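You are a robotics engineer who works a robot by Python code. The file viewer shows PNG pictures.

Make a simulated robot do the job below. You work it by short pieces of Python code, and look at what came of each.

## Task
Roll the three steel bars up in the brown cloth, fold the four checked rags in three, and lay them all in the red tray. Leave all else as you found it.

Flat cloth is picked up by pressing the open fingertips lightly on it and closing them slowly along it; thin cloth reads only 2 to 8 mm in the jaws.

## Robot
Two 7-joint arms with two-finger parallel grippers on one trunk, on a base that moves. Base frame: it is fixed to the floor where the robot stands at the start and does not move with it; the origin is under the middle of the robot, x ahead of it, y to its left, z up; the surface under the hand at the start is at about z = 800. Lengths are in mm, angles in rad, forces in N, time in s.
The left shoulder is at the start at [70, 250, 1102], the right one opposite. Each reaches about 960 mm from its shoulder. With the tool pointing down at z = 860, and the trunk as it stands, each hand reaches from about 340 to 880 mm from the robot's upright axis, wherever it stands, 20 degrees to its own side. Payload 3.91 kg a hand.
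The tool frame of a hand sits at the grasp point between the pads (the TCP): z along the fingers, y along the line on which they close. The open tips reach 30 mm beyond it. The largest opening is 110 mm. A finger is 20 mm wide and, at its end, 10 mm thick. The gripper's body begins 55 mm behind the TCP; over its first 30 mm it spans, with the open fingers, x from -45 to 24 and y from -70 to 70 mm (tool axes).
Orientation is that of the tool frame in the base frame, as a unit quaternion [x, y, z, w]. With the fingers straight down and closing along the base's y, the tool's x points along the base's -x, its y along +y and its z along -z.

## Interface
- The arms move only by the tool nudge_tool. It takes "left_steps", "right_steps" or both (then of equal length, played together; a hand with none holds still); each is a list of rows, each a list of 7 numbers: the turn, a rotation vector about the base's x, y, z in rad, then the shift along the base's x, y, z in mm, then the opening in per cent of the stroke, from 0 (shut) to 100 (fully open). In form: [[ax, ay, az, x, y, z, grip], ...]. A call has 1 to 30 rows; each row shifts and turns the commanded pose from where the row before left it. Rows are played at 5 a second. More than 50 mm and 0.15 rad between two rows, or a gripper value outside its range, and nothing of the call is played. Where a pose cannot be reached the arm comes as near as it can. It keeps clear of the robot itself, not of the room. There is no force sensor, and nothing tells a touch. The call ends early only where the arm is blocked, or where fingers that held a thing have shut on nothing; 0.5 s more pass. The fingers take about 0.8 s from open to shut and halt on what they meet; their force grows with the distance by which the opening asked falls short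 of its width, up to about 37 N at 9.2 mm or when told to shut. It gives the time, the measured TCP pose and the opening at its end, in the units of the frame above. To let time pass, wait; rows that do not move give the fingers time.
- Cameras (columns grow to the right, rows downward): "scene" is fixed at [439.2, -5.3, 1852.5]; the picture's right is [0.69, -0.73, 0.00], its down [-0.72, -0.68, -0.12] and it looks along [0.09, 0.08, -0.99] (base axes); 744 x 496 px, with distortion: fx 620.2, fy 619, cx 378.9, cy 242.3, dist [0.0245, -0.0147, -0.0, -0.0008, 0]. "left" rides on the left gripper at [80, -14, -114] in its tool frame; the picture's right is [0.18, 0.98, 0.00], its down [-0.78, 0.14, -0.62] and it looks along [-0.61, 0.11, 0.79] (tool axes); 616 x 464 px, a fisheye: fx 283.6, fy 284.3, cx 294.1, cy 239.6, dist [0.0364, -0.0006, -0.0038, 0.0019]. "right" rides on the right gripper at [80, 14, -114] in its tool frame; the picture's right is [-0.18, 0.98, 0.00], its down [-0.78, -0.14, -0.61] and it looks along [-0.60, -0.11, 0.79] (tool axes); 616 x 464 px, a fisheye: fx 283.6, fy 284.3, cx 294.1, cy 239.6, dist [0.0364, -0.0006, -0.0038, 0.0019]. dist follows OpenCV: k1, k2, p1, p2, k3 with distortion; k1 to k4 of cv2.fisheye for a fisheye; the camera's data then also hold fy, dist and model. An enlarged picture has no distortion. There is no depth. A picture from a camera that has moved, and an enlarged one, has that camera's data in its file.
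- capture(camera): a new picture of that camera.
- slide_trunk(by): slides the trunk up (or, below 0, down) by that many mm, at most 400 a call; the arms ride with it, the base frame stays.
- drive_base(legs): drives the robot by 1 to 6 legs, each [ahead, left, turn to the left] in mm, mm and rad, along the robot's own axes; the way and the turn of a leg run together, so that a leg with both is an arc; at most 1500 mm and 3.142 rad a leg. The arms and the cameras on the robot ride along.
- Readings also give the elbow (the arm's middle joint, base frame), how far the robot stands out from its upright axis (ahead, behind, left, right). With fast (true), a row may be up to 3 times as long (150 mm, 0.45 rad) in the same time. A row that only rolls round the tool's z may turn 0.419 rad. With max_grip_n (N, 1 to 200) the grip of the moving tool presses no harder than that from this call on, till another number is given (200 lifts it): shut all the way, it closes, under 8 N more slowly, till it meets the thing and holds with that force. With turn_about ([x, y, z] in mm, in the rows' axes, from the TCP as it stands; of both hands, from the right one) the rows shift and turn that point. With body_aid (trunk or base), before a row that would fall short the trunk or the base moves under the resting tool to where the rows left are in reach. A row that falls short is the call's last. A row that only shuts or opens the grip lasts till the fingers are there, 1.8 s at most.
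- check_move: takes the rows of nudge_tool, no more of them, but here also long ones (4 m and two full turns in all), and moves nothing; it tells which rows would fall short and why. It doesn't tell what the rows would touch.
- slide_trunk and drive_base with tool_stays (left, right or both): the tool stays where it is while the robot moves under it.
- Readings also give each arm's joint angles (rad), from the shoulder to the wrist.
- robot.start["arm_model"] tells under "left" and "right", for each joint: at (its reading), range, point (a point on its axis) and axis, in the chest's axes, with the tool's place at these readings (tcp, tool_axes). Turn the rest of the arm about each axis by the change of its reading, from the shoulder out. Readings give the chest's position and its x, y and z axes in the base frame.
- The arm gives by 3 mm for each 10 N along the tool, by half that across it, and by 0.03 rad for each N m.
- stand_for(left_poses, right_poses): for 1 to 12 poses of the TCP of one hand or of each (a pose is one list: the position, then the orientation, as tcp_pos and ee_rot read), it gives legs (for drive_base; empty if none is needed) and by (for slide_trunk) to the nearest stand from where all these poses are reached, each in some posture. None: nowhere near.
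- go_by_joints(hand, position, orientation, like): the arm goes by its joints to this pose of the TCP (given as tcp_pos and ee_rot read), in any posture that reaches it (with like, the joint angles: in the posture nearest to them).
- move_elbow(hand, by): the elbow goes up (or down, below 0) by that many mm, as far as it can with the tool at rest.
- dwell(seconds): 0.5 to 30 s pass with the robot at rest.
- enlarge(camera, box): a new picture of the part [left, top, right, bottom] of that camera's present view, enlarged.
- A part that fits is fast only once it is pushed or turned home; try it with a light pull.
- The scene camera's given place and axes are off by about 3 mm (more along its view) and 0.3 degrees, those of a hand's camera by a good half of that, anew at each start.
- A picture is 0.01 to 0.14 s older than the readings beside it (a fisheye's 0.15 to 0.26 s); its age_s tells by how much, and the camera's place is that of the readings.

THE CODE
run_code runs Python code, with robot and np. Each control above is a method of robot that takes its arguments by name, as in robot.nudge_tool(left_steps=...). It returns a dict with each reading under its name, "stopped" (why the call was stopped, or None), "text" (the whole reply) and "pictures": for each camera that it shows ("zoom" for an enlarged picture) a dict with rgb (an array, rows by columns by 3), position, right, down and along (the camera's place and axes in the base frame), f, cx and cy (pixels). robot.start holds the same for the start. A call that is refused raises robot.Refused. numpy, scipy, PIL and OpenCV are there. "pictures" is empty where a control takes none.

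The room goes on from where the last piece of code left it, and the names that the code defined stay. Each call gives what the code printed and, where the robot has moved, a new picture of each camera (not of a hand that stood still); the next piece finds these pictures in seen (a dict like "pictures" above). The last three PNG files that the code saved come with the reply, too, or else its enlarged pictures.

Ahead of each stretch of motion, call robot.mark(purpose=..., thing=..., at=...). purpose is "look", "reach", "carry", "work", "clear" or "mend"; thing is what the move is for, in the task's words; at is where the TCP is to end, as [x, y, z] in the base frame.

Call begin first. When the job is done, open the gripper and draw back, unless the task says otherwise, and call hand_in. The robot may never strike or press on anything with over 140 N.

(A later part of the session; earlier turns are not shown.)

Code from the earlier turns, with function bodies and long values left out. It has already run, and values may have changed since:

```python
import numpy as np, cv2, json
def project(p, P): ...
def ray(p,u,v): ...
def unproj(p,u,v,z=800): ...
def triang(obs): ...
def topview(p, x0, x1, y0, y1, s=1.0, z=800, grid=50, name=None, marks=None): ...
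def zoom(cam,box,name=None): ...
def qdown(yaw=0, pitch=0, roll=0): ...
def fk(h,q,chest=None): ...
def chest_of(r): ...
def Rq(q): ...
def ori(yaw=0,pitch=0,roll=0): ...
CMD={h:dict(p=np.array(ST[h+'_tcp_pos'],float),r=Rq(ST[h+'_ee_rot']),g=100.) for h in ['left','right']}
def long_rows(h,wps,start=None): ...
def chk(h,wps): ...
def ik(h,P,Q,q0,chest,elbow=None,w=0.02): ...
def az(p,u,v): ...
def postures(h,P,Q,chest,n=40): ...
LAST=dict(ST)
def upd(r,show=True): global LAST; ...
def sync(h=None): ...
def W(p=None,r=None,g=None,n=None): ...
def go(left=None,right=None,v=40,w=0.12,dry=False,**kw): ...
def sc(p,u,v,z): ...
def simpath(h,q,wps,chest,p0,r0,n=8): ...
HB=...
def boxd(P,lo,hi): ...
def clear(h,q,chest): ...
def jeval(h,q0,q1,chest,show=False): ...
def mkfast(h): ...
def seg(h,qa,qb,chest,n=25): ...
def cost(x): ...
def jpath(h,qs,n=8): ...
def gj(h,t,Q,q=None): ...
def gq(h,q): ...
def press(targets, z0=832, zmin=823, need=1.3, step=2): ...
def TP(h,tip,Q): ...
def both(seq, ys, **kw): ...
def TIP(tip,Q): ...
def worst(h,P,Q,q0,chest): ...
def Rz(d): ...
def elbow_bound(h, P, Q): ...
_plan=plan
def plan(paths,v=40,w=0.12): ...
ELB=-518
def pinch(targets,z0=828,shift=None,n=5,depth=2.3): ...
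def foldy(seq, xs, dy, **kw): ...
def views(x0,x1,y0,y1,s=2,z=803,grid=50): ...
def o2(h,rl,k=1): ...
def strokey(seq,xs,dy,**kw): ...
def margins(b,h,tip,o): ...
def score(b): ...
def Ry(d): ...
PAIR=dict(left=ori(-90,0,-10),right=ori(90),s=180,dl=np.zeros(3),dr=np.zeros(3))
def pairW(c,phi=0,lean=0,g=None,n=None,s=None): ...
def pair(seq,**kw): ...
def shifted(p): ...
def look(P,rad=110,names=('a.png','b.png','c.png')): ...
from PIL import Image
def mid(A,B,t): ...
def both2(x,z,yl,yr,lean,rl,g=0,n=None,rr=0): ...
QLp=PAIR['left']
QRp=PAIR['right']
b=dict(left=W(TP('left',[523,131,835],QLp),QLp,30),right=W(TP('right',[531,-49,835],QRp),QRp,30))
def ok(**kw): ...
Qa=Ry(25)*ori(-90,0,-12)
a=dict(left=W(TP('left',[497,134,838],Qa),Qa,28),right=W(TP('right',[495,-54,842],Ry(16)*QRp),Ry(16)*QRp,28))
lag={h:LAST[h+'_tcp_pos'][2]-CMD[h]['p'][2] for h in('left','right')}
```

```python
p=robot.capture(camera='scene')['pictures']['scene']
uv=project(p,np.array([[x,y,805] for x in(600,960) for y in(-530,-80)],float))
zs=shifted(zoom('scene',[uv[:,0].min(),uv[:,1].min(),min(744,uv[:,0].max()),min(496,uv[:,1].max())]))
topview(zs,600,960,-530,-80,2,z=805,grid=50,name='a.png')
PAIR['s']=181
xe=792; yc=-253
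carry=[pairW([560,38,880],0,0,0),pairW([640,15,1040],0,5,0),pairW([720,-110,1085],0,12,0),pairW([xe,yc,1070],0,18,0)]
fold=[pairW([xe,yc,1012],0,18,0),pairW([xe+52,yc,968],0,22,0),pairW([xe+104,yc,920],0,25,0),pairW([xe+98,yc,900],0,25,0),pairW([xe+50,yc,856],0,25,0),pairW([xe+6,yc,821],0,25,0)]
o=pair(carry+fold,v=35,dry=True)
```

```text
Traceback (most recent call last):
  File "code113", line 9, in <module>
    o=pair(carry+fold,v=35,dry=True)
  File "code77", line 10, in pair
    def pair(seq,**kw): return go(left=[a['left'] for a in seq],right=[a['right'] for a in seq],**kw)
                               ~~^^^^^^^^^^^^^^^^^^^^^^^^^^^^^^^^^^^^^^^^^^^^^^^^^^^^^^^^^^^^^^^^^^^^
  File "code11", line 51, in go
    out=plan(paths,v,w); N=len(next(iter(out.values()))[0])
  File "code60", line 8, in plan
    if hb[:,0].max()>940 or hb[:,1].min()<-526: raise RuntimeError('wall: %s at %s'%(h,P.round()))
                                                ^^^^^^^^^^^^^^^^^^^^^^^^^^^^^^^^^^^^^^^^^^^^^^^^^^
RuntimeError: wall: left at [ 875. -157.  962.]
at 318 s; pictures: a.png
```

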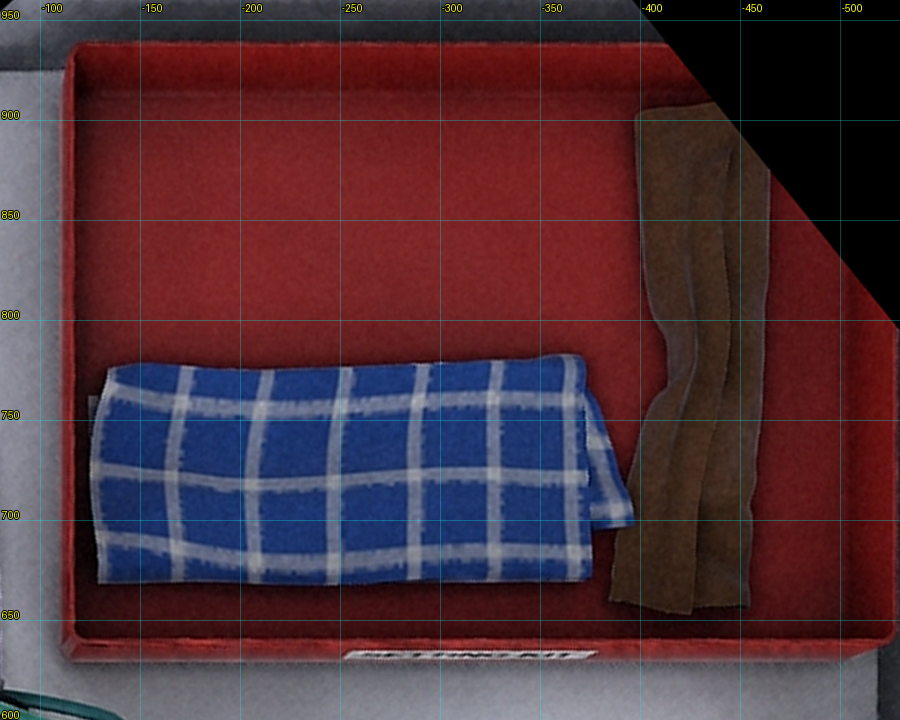

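```python
def plan(paths,v=40,w=0.12):
    out=_plan(paths,v,w)
    for h,(rows,pp,qq,gg) in out.items():
        for P,Q,g in zip(pp[1:],qq[1:],gg[1:]):
            H=HB.copy(); hw=g*1.1/2+12; H[8,1]=-hw; H[9,1]=hw
            hb=P+Q.apply(np.vstack([H,[[x,y,-190] for x in(-62,62) for y in(-62,62)]]))
            if hb[:,0].max()>940 or hb[:,1].min()<-526: raise RuntimeError('wall: %s at %s'%(h,P.round()))
            if hb[:8,2].min()<812: raise RuntimeError('table: %s at %s'%(h,P.round()))
            if h=='right' and elbow_bound(h,P,Q)<ELB: raise RuntimeError('elbow %d at %s'%(elbow_bound(h,P,Q),P.round()))
    return out
o=pair(carry+fold,v=35,dry=True)
```

```text
rows 31 check: every row is in reach
at 318 s; pictures: scene
```

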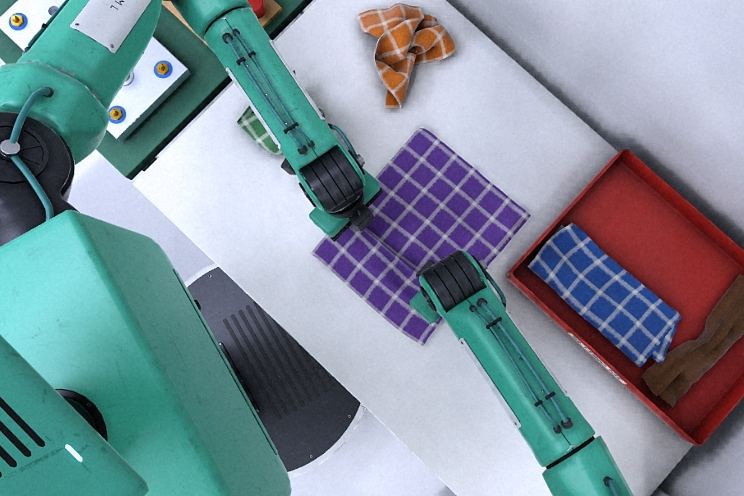

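```python
carry=[pairW([558,40,880],0,0,0),pairW([625,38,1035],0,5,0),pairW([685,-15,1085],0,9,0),pairW([760,-175,1085],0,13,0),pairW([xe,yc,1045],0,15,0)]
robot.mark(purpose='carry',thing='purple checked rag',at=[xe-8,yc-90,1074])
r=pair(carry,v=35)
Z=look([xe,yc,900],rad=190)
```

```text
t=323.0 stopped=None
 l [ 782.6 -157.5 1073.3] err [-1.8 -0.2  0.8] 0.002 gap 2.1 elbow [ 664.  242. 1231.] q [ 1.5   0.07 -1.46  1.25  1.23 -1.44 -0.14]
 r [ 783.2 -344.8 1076.3] err [-1.  -1.3  1.1] 0.005 gap 1.8 elbow [ 377. -460. 1256.] q [ 1.56  0.71 -1.54  1.36  1.45 -1.34 -1.18]
at 324 s; pictures: scene, right, left, a.png, b.png, c.png
```

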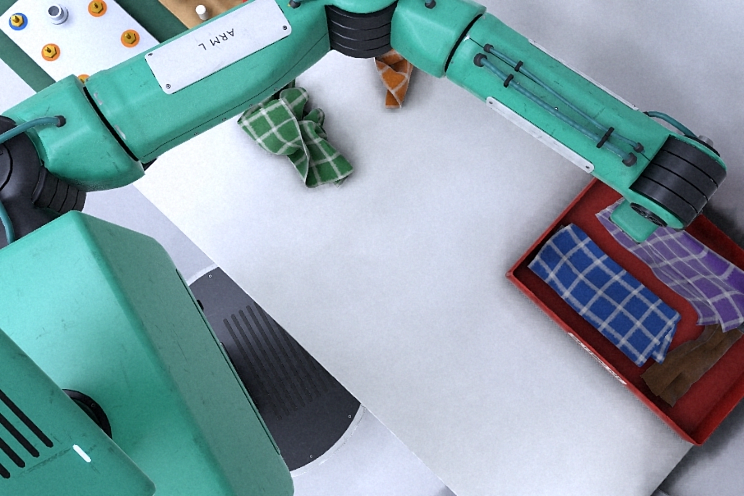

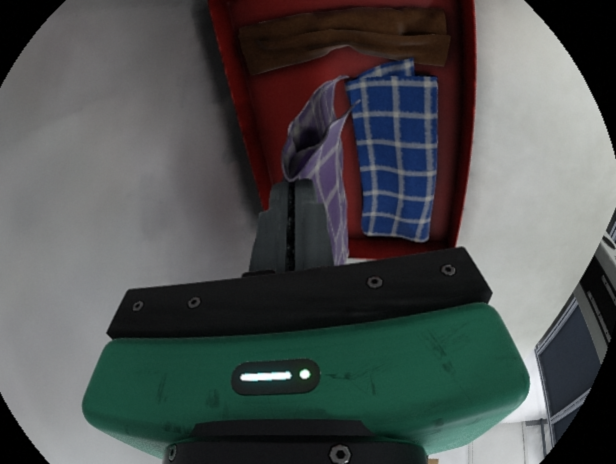

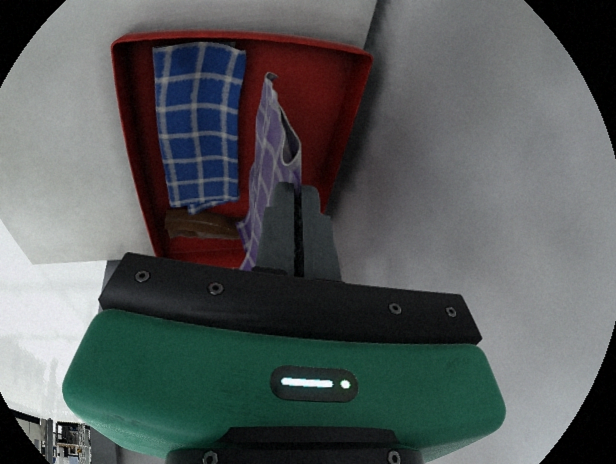

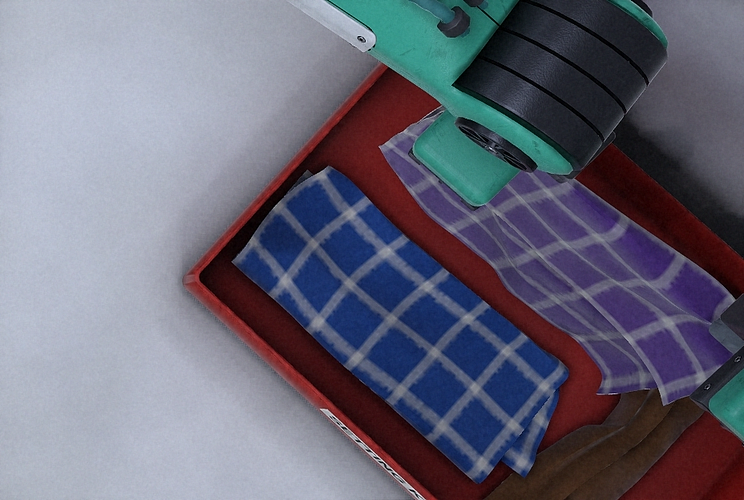

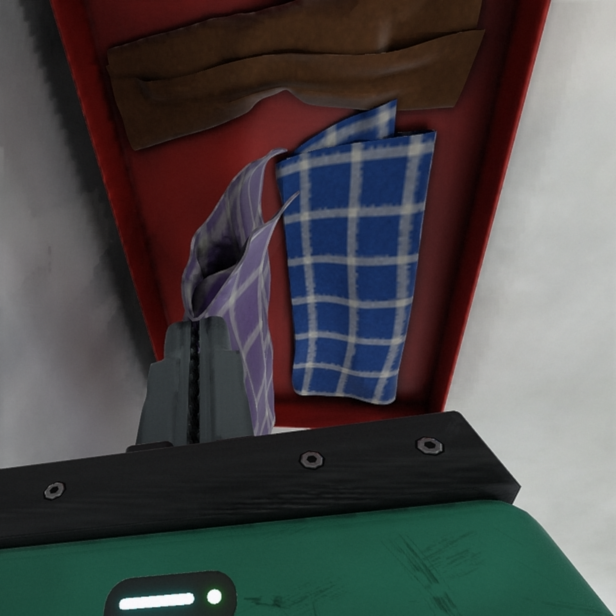

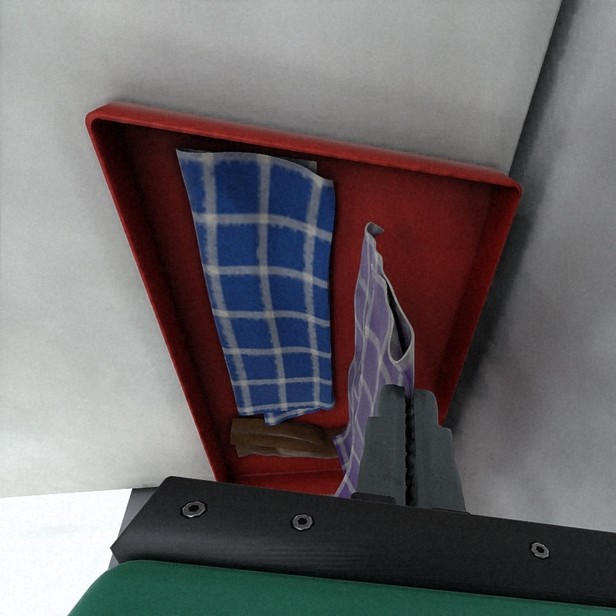

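```python
S,Rr_,Lz=Z['scene'],Z['right'],Z['left']
for n,a in [('botR',[(S,597,393),(Rr_,286,150)]),('flapR',[(S,663,403),(Rr_,297,195)]),('botL',[(S,380,147),(Lz,367,227)])]:
    print(n,triang(a))
for uv in [(380,147),(425,215),(495,270),(520,300),(575,340),(597,393)]: print(unproj(S,*uv,838).round())
```

```text
botR (array([ 772.29139431, -384.93201413,  837.9844394 ]), [array([ 0., -0.]), array([-0.1,  0.1])])
flapR (array([ 757.39773694, -377.83515152,  952.65188197]), [array([-0.5,  1.3]), array([-1.7,  1.1])])
botL (array([ 800.98228989, -150.55255402,  845.12994064]), [array([ 3.6, -0.2]), array([-1.9, -3.2])])
[ 802. -150.  838.]
[ 786. -208.  838.]
[ 790. -272.  838.]
[ 786. -300.  838.]
[ 791. -348.  838.]
[ 772. -385.  838.]
at 324 s; pictures: none, as the robot has not moved
```

```python
yc=-250
fold=[pairW([795,yc,1014],0,16,0),pairW([822,yc,997],0,19,0),pairW([862,yc,957],0,23,0),pairW([899,yc,917],0,25,0),pairW([896,yc,899],0,25,0),pairW([849,yc,856],0,25,0),pairW([803,yc,821],0,25,0)]
robot.mark(purpose='work',thing='purple checked rag',at=[790,yc-90,849])
r=pair(fold,v=22)
Z=look([845,yc,815],rad=170)
```

```text
t=328.5 stopped=None
 l [ 789.3 -155.3  847.4] err [-1.2 -1.   0.6] 0.008 gap 2.1 elbow [ 635.  230. 1119.] q [ 1.22  0.02 -1.68  1.11  0.86 -1.11 -0.03]
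 r [ 789.9 -341.9  850.2] err [-0.4 -1.4  0.8] 0.005 gap 1.8 elbow [ 372. -445. 1150.] q [ 1.23  0.66 -1.63  1.26  1.19 -0.84 -1.11]
at 328 s; pictures: scene, right, left, a.png, b.png, c.png
```

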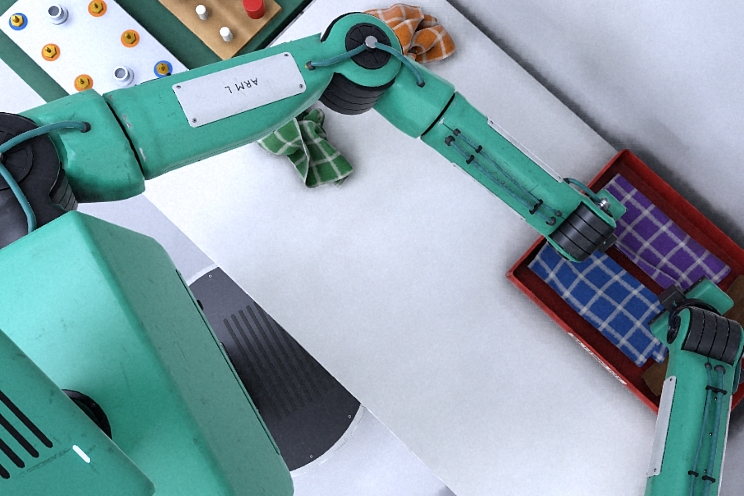

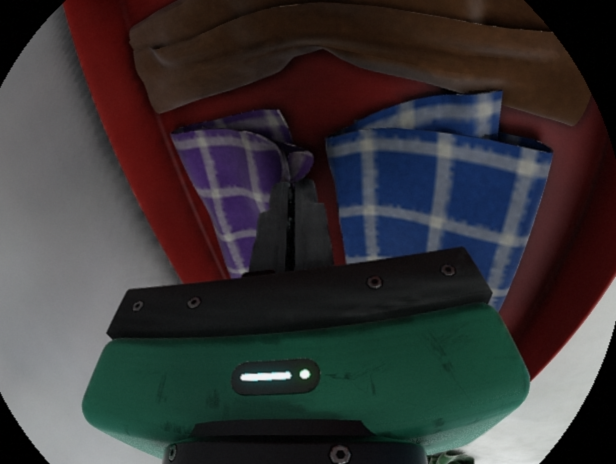

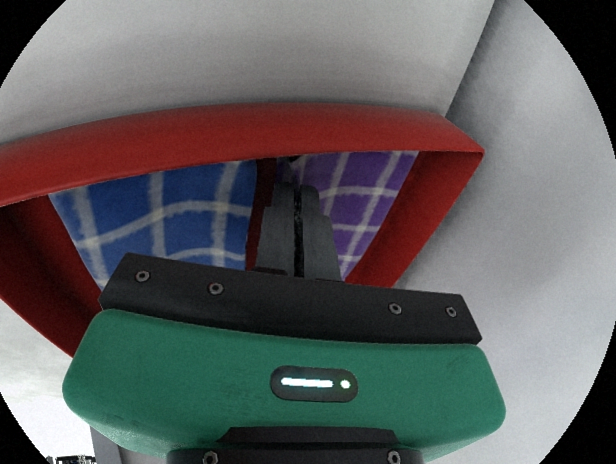

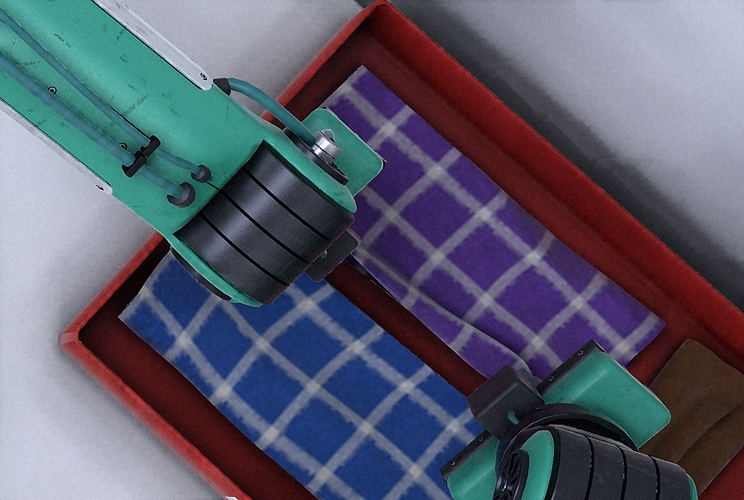

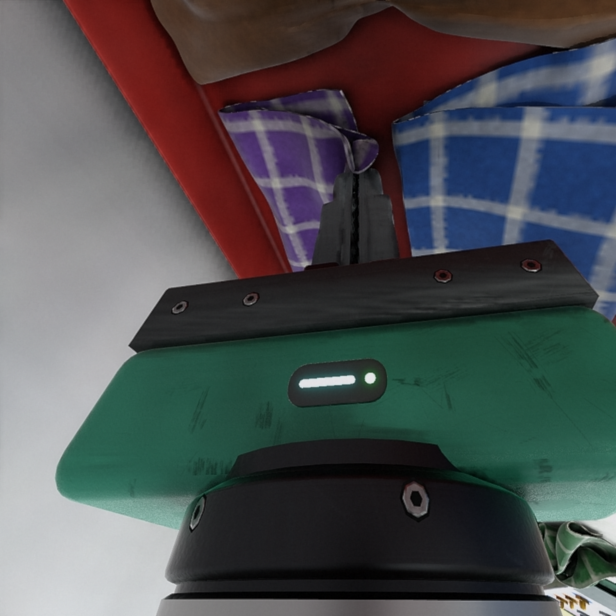

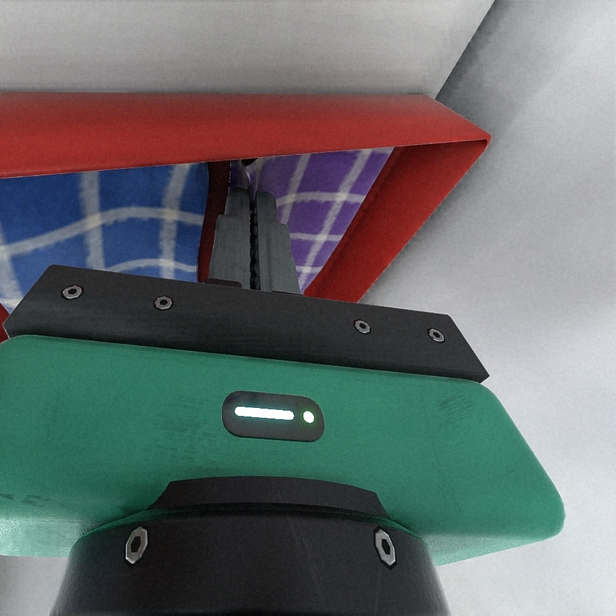

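```python
topview(Z['scene'],740,940,-420,-100,3,z=809,grid=20,name='a.png')
z2=zoom('right',[160,85,340,215]); topview(z2,760,940,-420,-280,5,z=809,grid=20,name='b.png')
Image.fromarray(z2['rgb']).save('c.png')
```

```text
at 328 s; pictures: a.png, b.png, c.png
```

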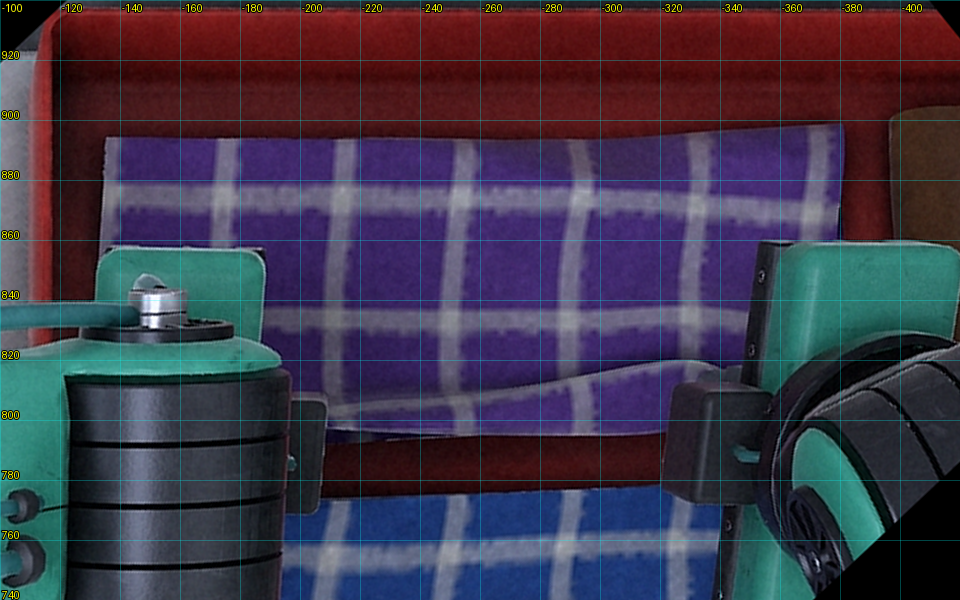

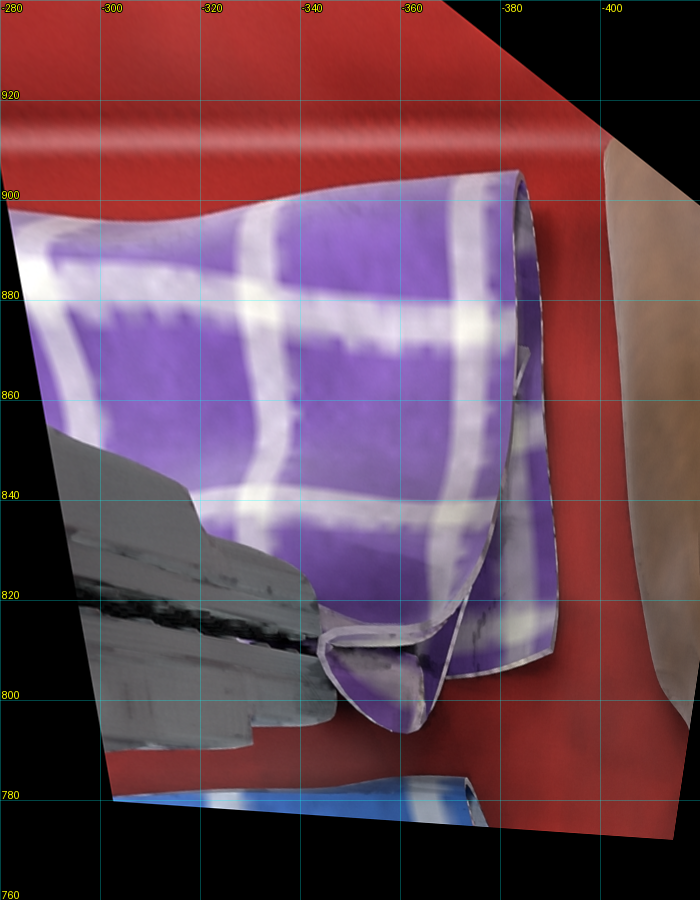

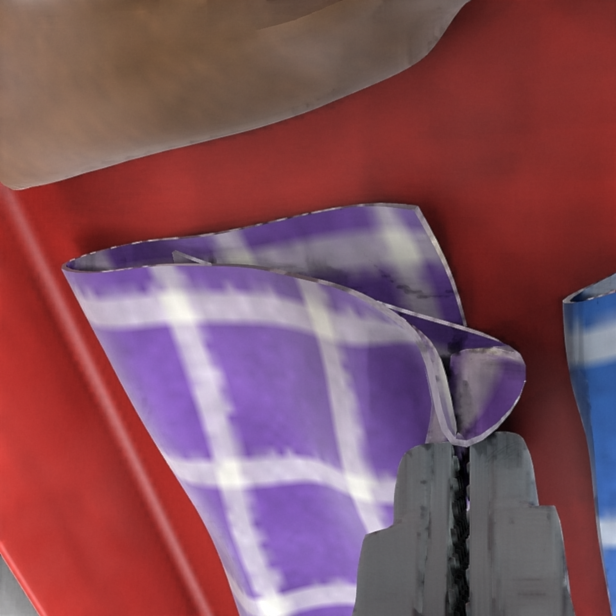

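```python
pair([pairW([795,yc,818],0,29,0,n=2)])
robot.mark(purpose='clear',thing='purple checked rag',at=[740,-340,960])
pair([pairW([795,yc,818],0,29,14,n=2),pairW([786,yc,838],0,27,22,n=2),pairW([765,yc,900],0,20,24,n=2)])
Z=look([845,yc,815],rad=170)
topview(Z['scene'],740,940,-420,-100,3,z=809,grid=20,name='a.png')
```

```text
t=329.4 stopped=None
 l [ 779.3 -155.4  843.5] err [-1.4 -1.1  0.7] 0.002 gap 2.1 elbow [ 635.  231. 1119.] q [ 1.22  0.03 -1.73  1.17  0.76 -1.11  0.07]
 r [ 780.6 -342.4  846.1] err [ 0.1 -1.9  0.7] 0.008 gap 1.8 elbow [ 357. -454. 1145.] q [ 1.21  0.71 -1.63  1.33  1.1  -0.76 -1.04]
t=332.9 stopped=None
 l [ 754.3 -154.4  926.8] err [-0.6 -0.1  0. ] 0.004 gap 25.2 elbow [ 653.  246. 1158.] q [ 1.32  0.08 -1.62  1.31  0.99 -1.26  0.01]
 r [ 754.4 -342.6  930.4] err [-0.3 -2.1  1. ] 0.008 gap 22.5 elbow [ 348. -473. 1193.] q [ 1.36  0.77 -1.62  1.46  1.27 -1.04 -1.08]
at 333 s; pictures: scene, right, left, b.png, c.png, a.png
```

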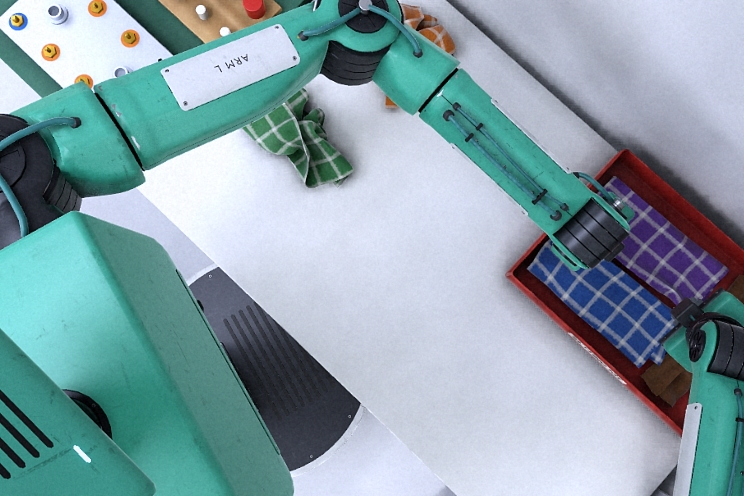

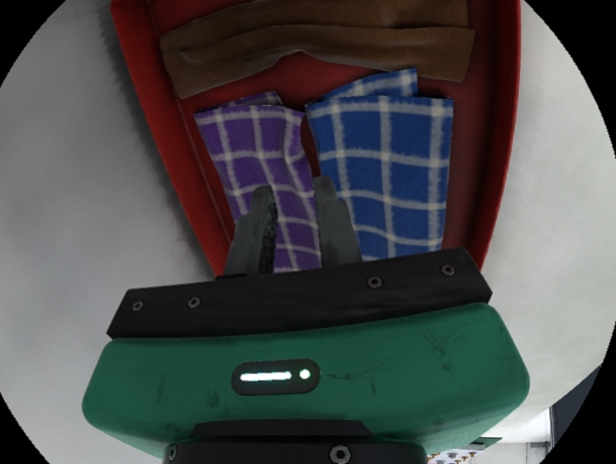

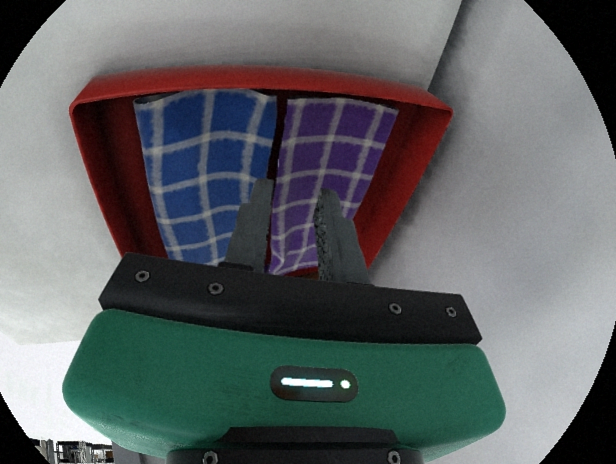

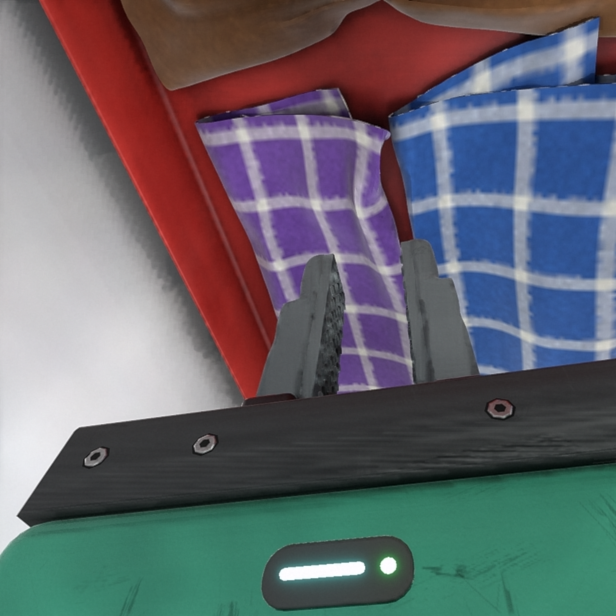

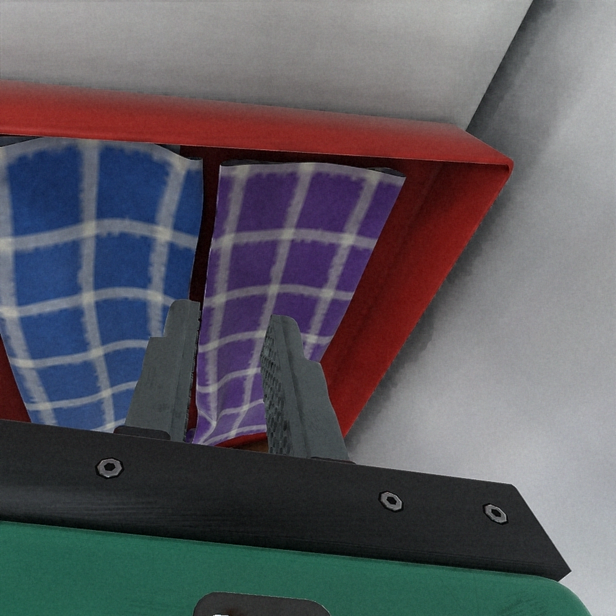

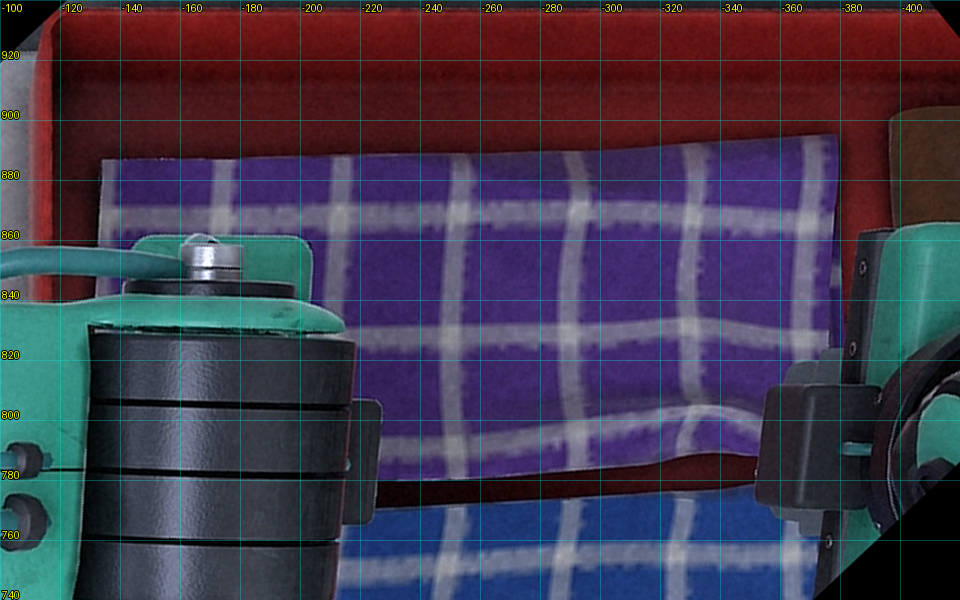

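```python
g0=shifted(zoom('scene',[225,65,375,200],'a.png'))
topview(g0,480,700,170,440,3.5,z=815,grid=20,name='b.png')
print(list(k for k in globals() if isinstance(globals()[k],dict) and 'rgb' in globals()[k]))
```

```text
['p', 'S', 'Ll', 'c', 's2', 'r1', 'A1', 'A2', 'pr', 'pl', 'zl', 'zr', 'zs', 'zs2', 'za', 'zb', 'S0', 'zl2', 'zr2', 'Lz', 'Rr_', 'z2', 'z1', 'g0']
at 333 s; pictures: a.png, b.png
```

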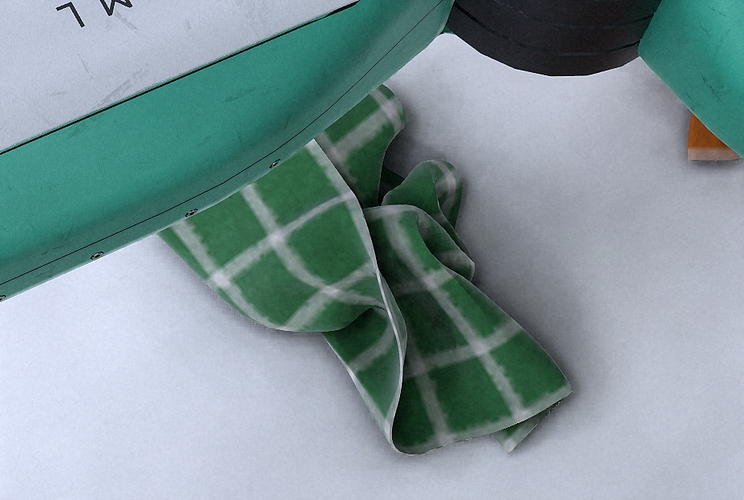

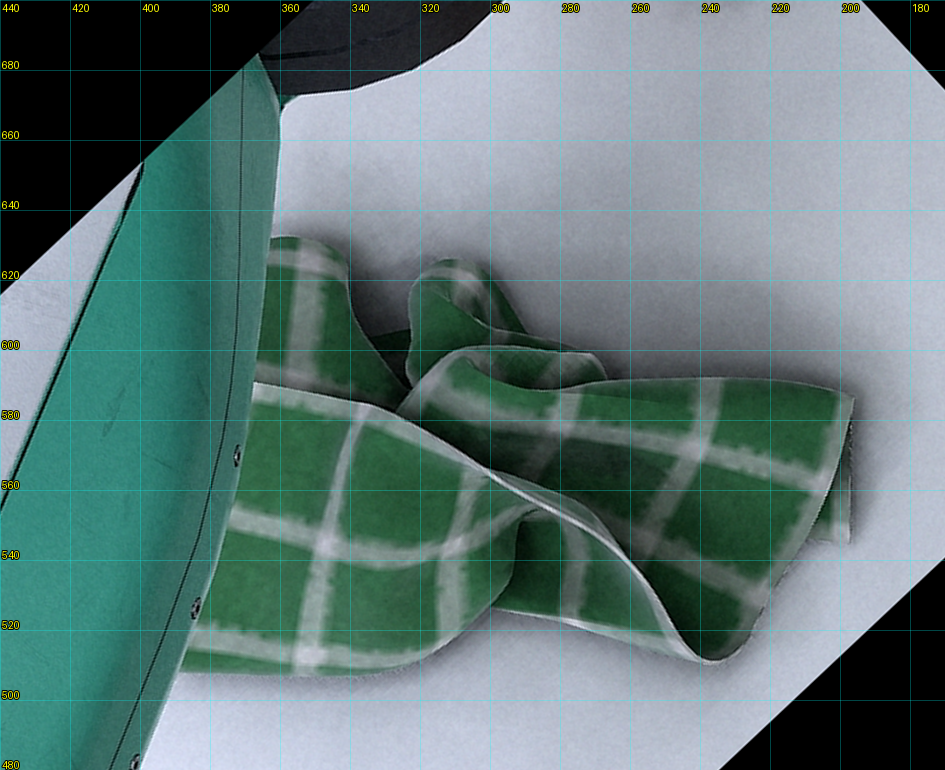

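```python
Ql=ori(-90,0,-15); Qr=ori(60,0,30)
L=[W(TIP([750,0,965],Ry(12)*QLp),Ry(12)*QLp,30),W(TIP([735,250,975],Ql),Ql,30),W(TIP([700,400,950],Ql),Ql,30)]
Rr=[W(TIP([720,-290,945],Ry(15)*ori(90)),Ry(15)*ori(90),30),W(TIP([620,-100,945],ori(75,0,15)),ori(75,0,15),30),W(TIP([520,110,900],Qr),Qr,30)]
o=go(left=L,right=Rr,v=45,dry=True)
```

```text
rows 16 check: every row is in reach
at 333 s; pictures: scene
```

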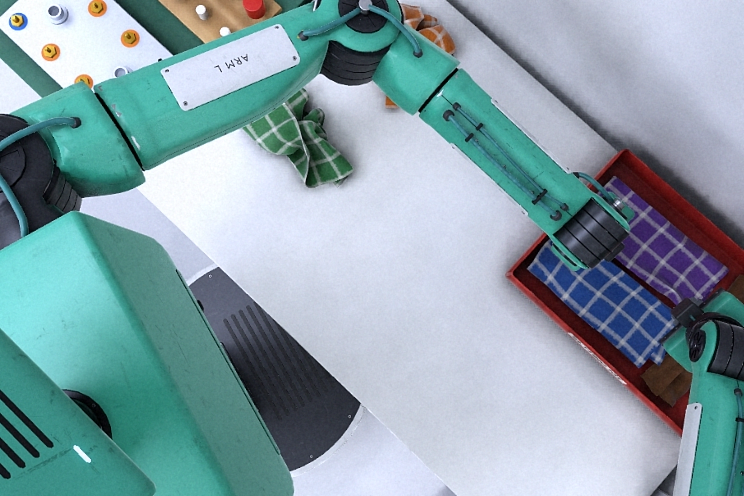

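```python
robot.mark(purpose='reach',thing='green checked rag',at=[600,390,860])
r=go(left=L,right=Rr,v=45)
Z=look([575,310,820],rad=150)
```

```text
t=337.2 stopped=None
 l [699.5 407.2 978.9] err [-0.5 -0.6 -0.1] 0.005 gap 31.2 elbow [ 437.  710. 1240.] q [ 1.18  1.48 -1.42  2.02  1.62 -1.18 -0.8 ]
 r [519.8  93.  926.7] err [-0.2 -2.   0.7] 0.003 gap 30.3 elbow [ 430. -363. 1100.] q [ 1.13  0.4  -1.61  2.05  1.22 -1.06  0.31]
at 337 s; pictures: scene, right, left, a.png, b.png, c.png
```

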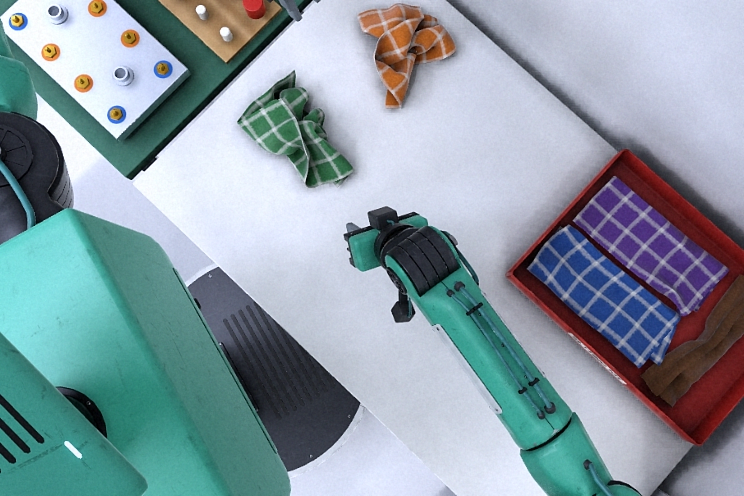

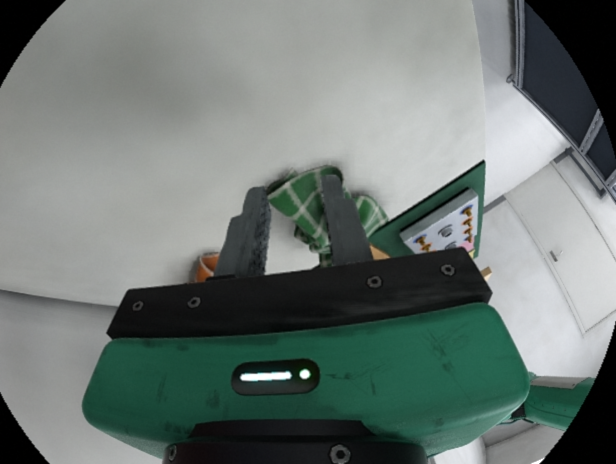

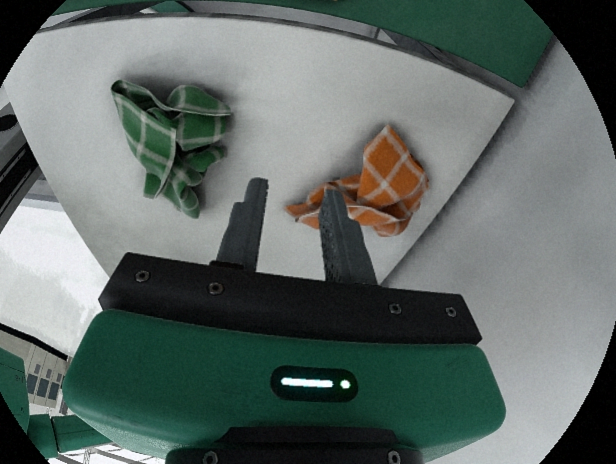

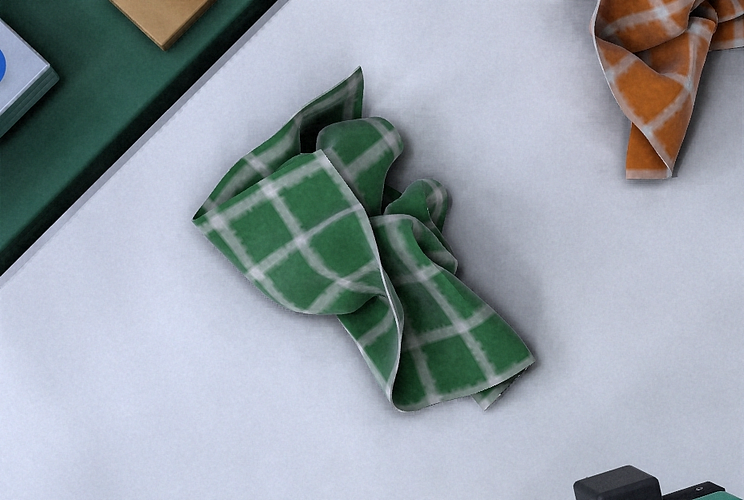

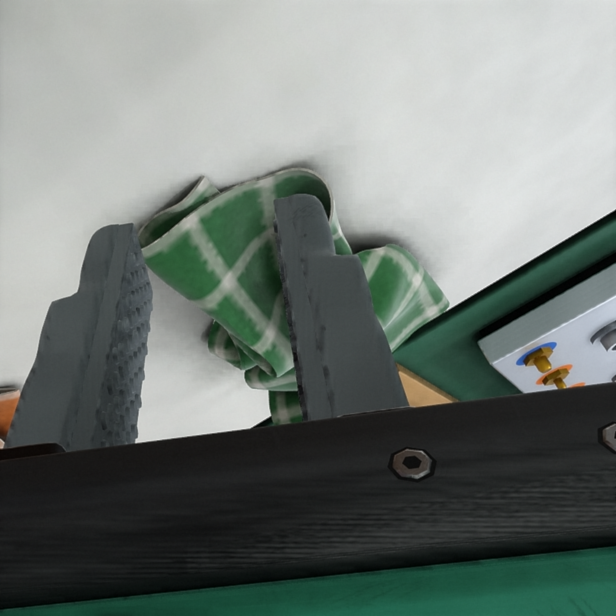

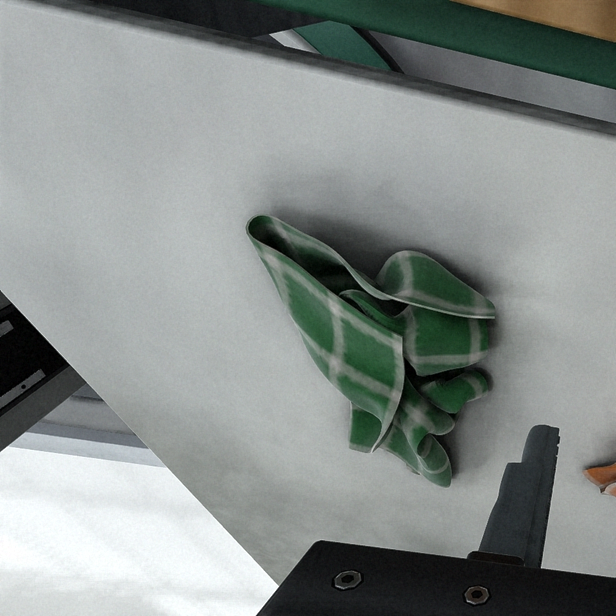

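```python
gs=shifted(zoom('scene',[228,60,338,160],'a.png'))
gl=zoom('left',[100,65,245,210],'b.png')
gr=zoom('right',[255,150,355,250],'c.png')
```

```text
at 337 s; pictures: a.png, b.png, c.png
```

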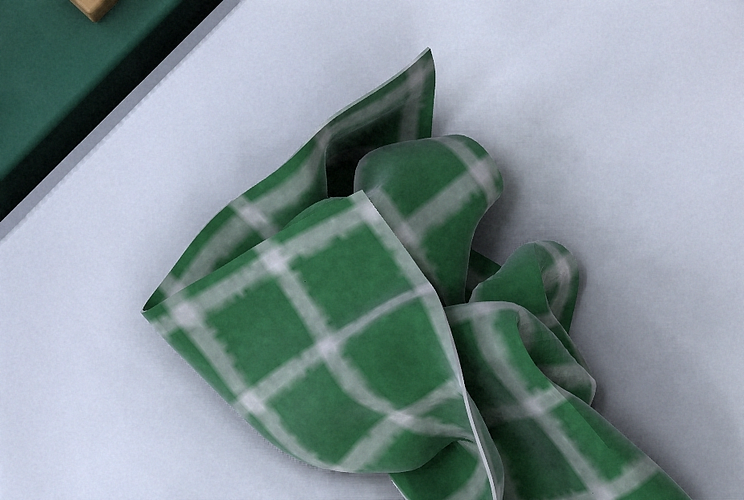

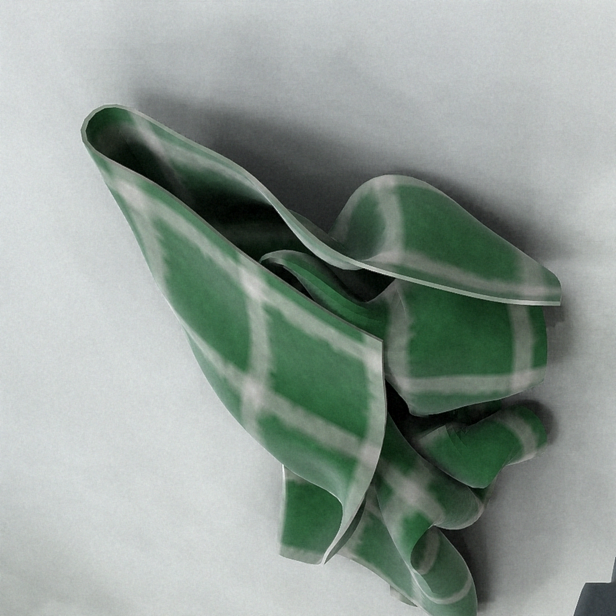

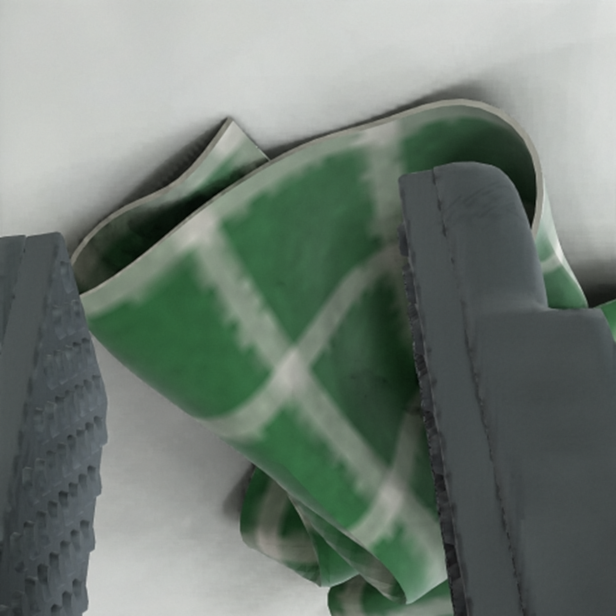

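```python
pts={'A':((362,191),(381,339)),'B':((429,48),(560,303)),'A44':((263,242),(243,254)),'fold':((143,313),(84,133)),'A_long40':((431,288),(378,450)),
'B_stripe':((323,135),(400,278)),'lump':((487,172),(524,380)),'lump2':((408,232),(398,384)),'Ax':((274,260),(252,290)),'Axx':((328,347),(256,390)),'edge2':((232,203),(262,185))}
G={}
for n,(a,b) in pts.items():
    t=triang([(gs,*a),(gl,*b)]); G[n]=t[0]; print(n,t[0].round(),t[1])
print('C',triang([(Z['scene'],486,409),(gr,231,119)]))
```

```text
A [587. 366. 844.] [array([-3. ,  0.6]), array([3.4, 1.9])]
B [639. 386. 841.] [array([-2.8,  0.9]), array([3.1, 1.8])]
A44 [552. 381. 839.] [array([-5.8,  0.5]), array([7.4, 4.5])]
fold [508. 398. 823.] [array([-2. , -0.2]), array([2.6, 1.6])]
A_long40 [579. 326. 845.] [array([-3. ,  0.7]), array([3. , 1.4])]
B_stripe [594. 388. 845.] [array([ 4.2, -1.3]), array([-5.5, -3.6])]
lump [624. 347. 824.] [array([-4.5,  1.7]), array([4.6, 2.5])]
lump2 [588. 347. 838.] [array([-5.2,  1.3]), array([5.5, 3. ])]
Ax [551. 372. 840.] [array([-1.6,  0. ]), array([1.8, 1. ])]
Axx [541. 338. 840.] [array([-1.7,  0.1]), array([1.8, 0.8])]
edge2 [557. 399. 832.] [array([ 1.7, -0.4]), array([-2.5, -1.9])]
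C (array([547.55940399, 200.40079623, 798.6321067 ]), [array([-0.9,  0.4]), array([-2.9,  1.5])])
at 337 s; pictures: none, as the robot has not moved
```

```python
print([ (j['range']) for j in robot.start['arm_model']['right']['joints']] if 'joints' in robot.start['arm_model']['right'] else robot.start['arm_model']['right'])
for yaw in (-25,-35,-45,-55):
  for tilt in (40,50):
    Q=Rz(yaw)*Ry(-tilt)*ori(90)
    try:
        t=ok(right=[W(TIP([600,250,900],mid(Qr,Q,.6)),mid(Qr,Q,.6),30),W(TP('right',[600,340,850],Q),Q,30),W(TP('right',[575,358,840],Q),Q,30)])
    except Exception as e: t=str(e)
    print(yaw,tilt,t[:230])
```

```text
{'at': [1.56888, -0.40038, 1.2055, 2.00329, 1.409, 1.90607, 1.5118], 'range': [[-1.15192, 2.96706], [-0.40143, 2.56563], [-2.56563, 2.56563], [0.03491, 2.51327], [-2.86234, 2.86234], [-2.00713, 2.00713], [-3.00197, 3.00197]], 'point': [[66.1, -175.9, 0.3], [66.1, -251.5, 0.2], [176.6, -204.7, 0.5], [441.7, -112.8, 8.2], [454.9, -224.8, 49.4], [440.7, -462.5, 130.7], [440.7, -462.1, 75.7]], 'axis': [[0.0, -1.0, -0.0013], [0.0017, 0.0013, -1.0], [0.9209, 0.3897, 0.002], [0.1408, -0.3277, -0.9342], [-0.0561, -0.9448, 0.3229], [0.9982, -0.0596, -0.001], [-0.0006, 0.0065, -1.0]], 'slides': [False, False, False, False, False, False, False], 'tcp': [440.6, -461.2, -59.3], 'tool_axes': [[-1.0, 0.0006, 0.0006], [0.0006, 1.0, 0.0065], [-0.0006, 0.0065, -1.0]]}
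-25 40 rows 9 check: right hand would fall short: row 7, 8, 9 (row 7: joint 2 at its end (1 is at the shoulder); short by 8.0 mm and 0.017 rad; no clear posture reaches the last pose from here; it does with the base 71.0 mm ahead and 71.
-25 50 rows 9 check: right hand would fall short: row 7, 8 (row 7: the arm would meet the robot's body; short by 16.0 mm and 0.035 rad; no clear posture reaches the last pose from here; it does with the base 71.0 mm ahead and 71.0 to the
-35 40 rows 9 check: right hand would fall short: row 8 (row 8: the arm would meet the robot's body; short by 25.0 mm and 0.052 rad; no clear posture reaches the last pose from here; it does with the base 71.0 mm ahead and 71.0 to the le
-35 50 rows 9 check: right hand would fall short: row 8 (row 8: the arm would meet the robot's body; short by 30.0 mm and 0.087 rad; the last pose is in reach with the trunk moved by -250.0 mm; with body_aid the robot looks for a place f
-45 40 rows 9 check: right hand would fall short: row 8 (row 8: the arm would meet the robot's body; short by 5.0 mm and 0.017 rad; the last pose is in reach with the trunk moved by -50.0 mm; with body_aid the robot looks for a place fro
-45 50 rows 9 check: right hand would fall short: row 8 (row 8: the arm would meet the robot's body; short by 8.0 mm and 0.017 rad; the last pose is in reach with the trunk moved by -50.0 mm; with body_aid the robot looks for a place fro
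-55 40 rows 9 check: every row is in reach
-55 50 rows 9 check: every row is in reach
at 337 s; pictures: scene
```

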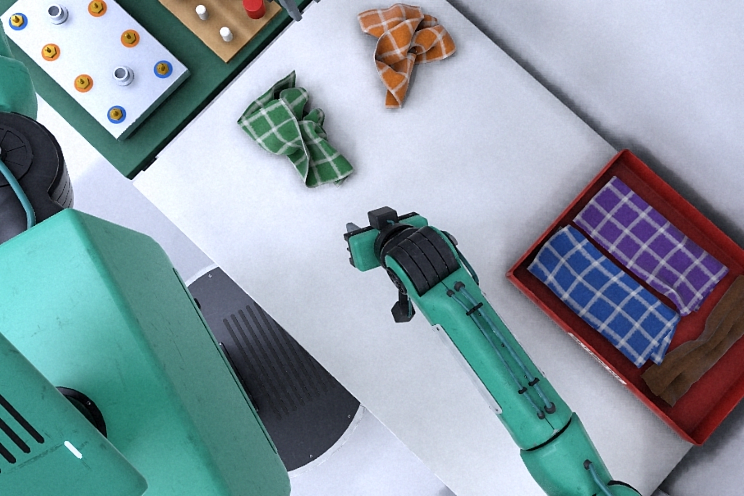

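```python
for yaw in (-50,-52,-55):
    QA=Rz(yaw)*Ry(-47)*ori(90)
    seq=[W(TIP([590,240,900],mid(Qr,QA,.65)),mid(Qr,QA,.65),26),W(TP('right',[603,338,858],QA),QA,24)]
    t=ok(right=seq+[W(TP('right',[590,349,842],QA),QA,24),W(TP('right',[570,360,842],QA),QA,24)],v=30,w=0.14); print(yaw,t[:200])
    if 'every row' in t: break
robot.mark(purpose='reach',thing='green checked rag',at=list(map(float,TP('right',[572,359,842],QA))))
r=go(right=seq,v=35,w=0.14)
Z=look([590,355,842],rad=55)
```

```text
-50 rows 12 check: every row is in reach
t=339.7 stopped=None
 l [698.7 406.9 979.6] err [-1.3 -0.9  0.6] 0.005 gap 31.2 elbow [ 437.  710. 1240.] q [ 1.18  1.48 -1.41  2.03  1.62 -1.19 -0.79]
 r [616.5 319.6 880.5] err [-0.6 -1.6  0.8] 0.002 gap 24.3 elbow [ 483.  -84. 1060.] q [ 1.   -0.32 -1.47  0.93  1.79 -1.3   0.12]
at 340 s; pictures: scene, right, a.png, b.png, c.png
```

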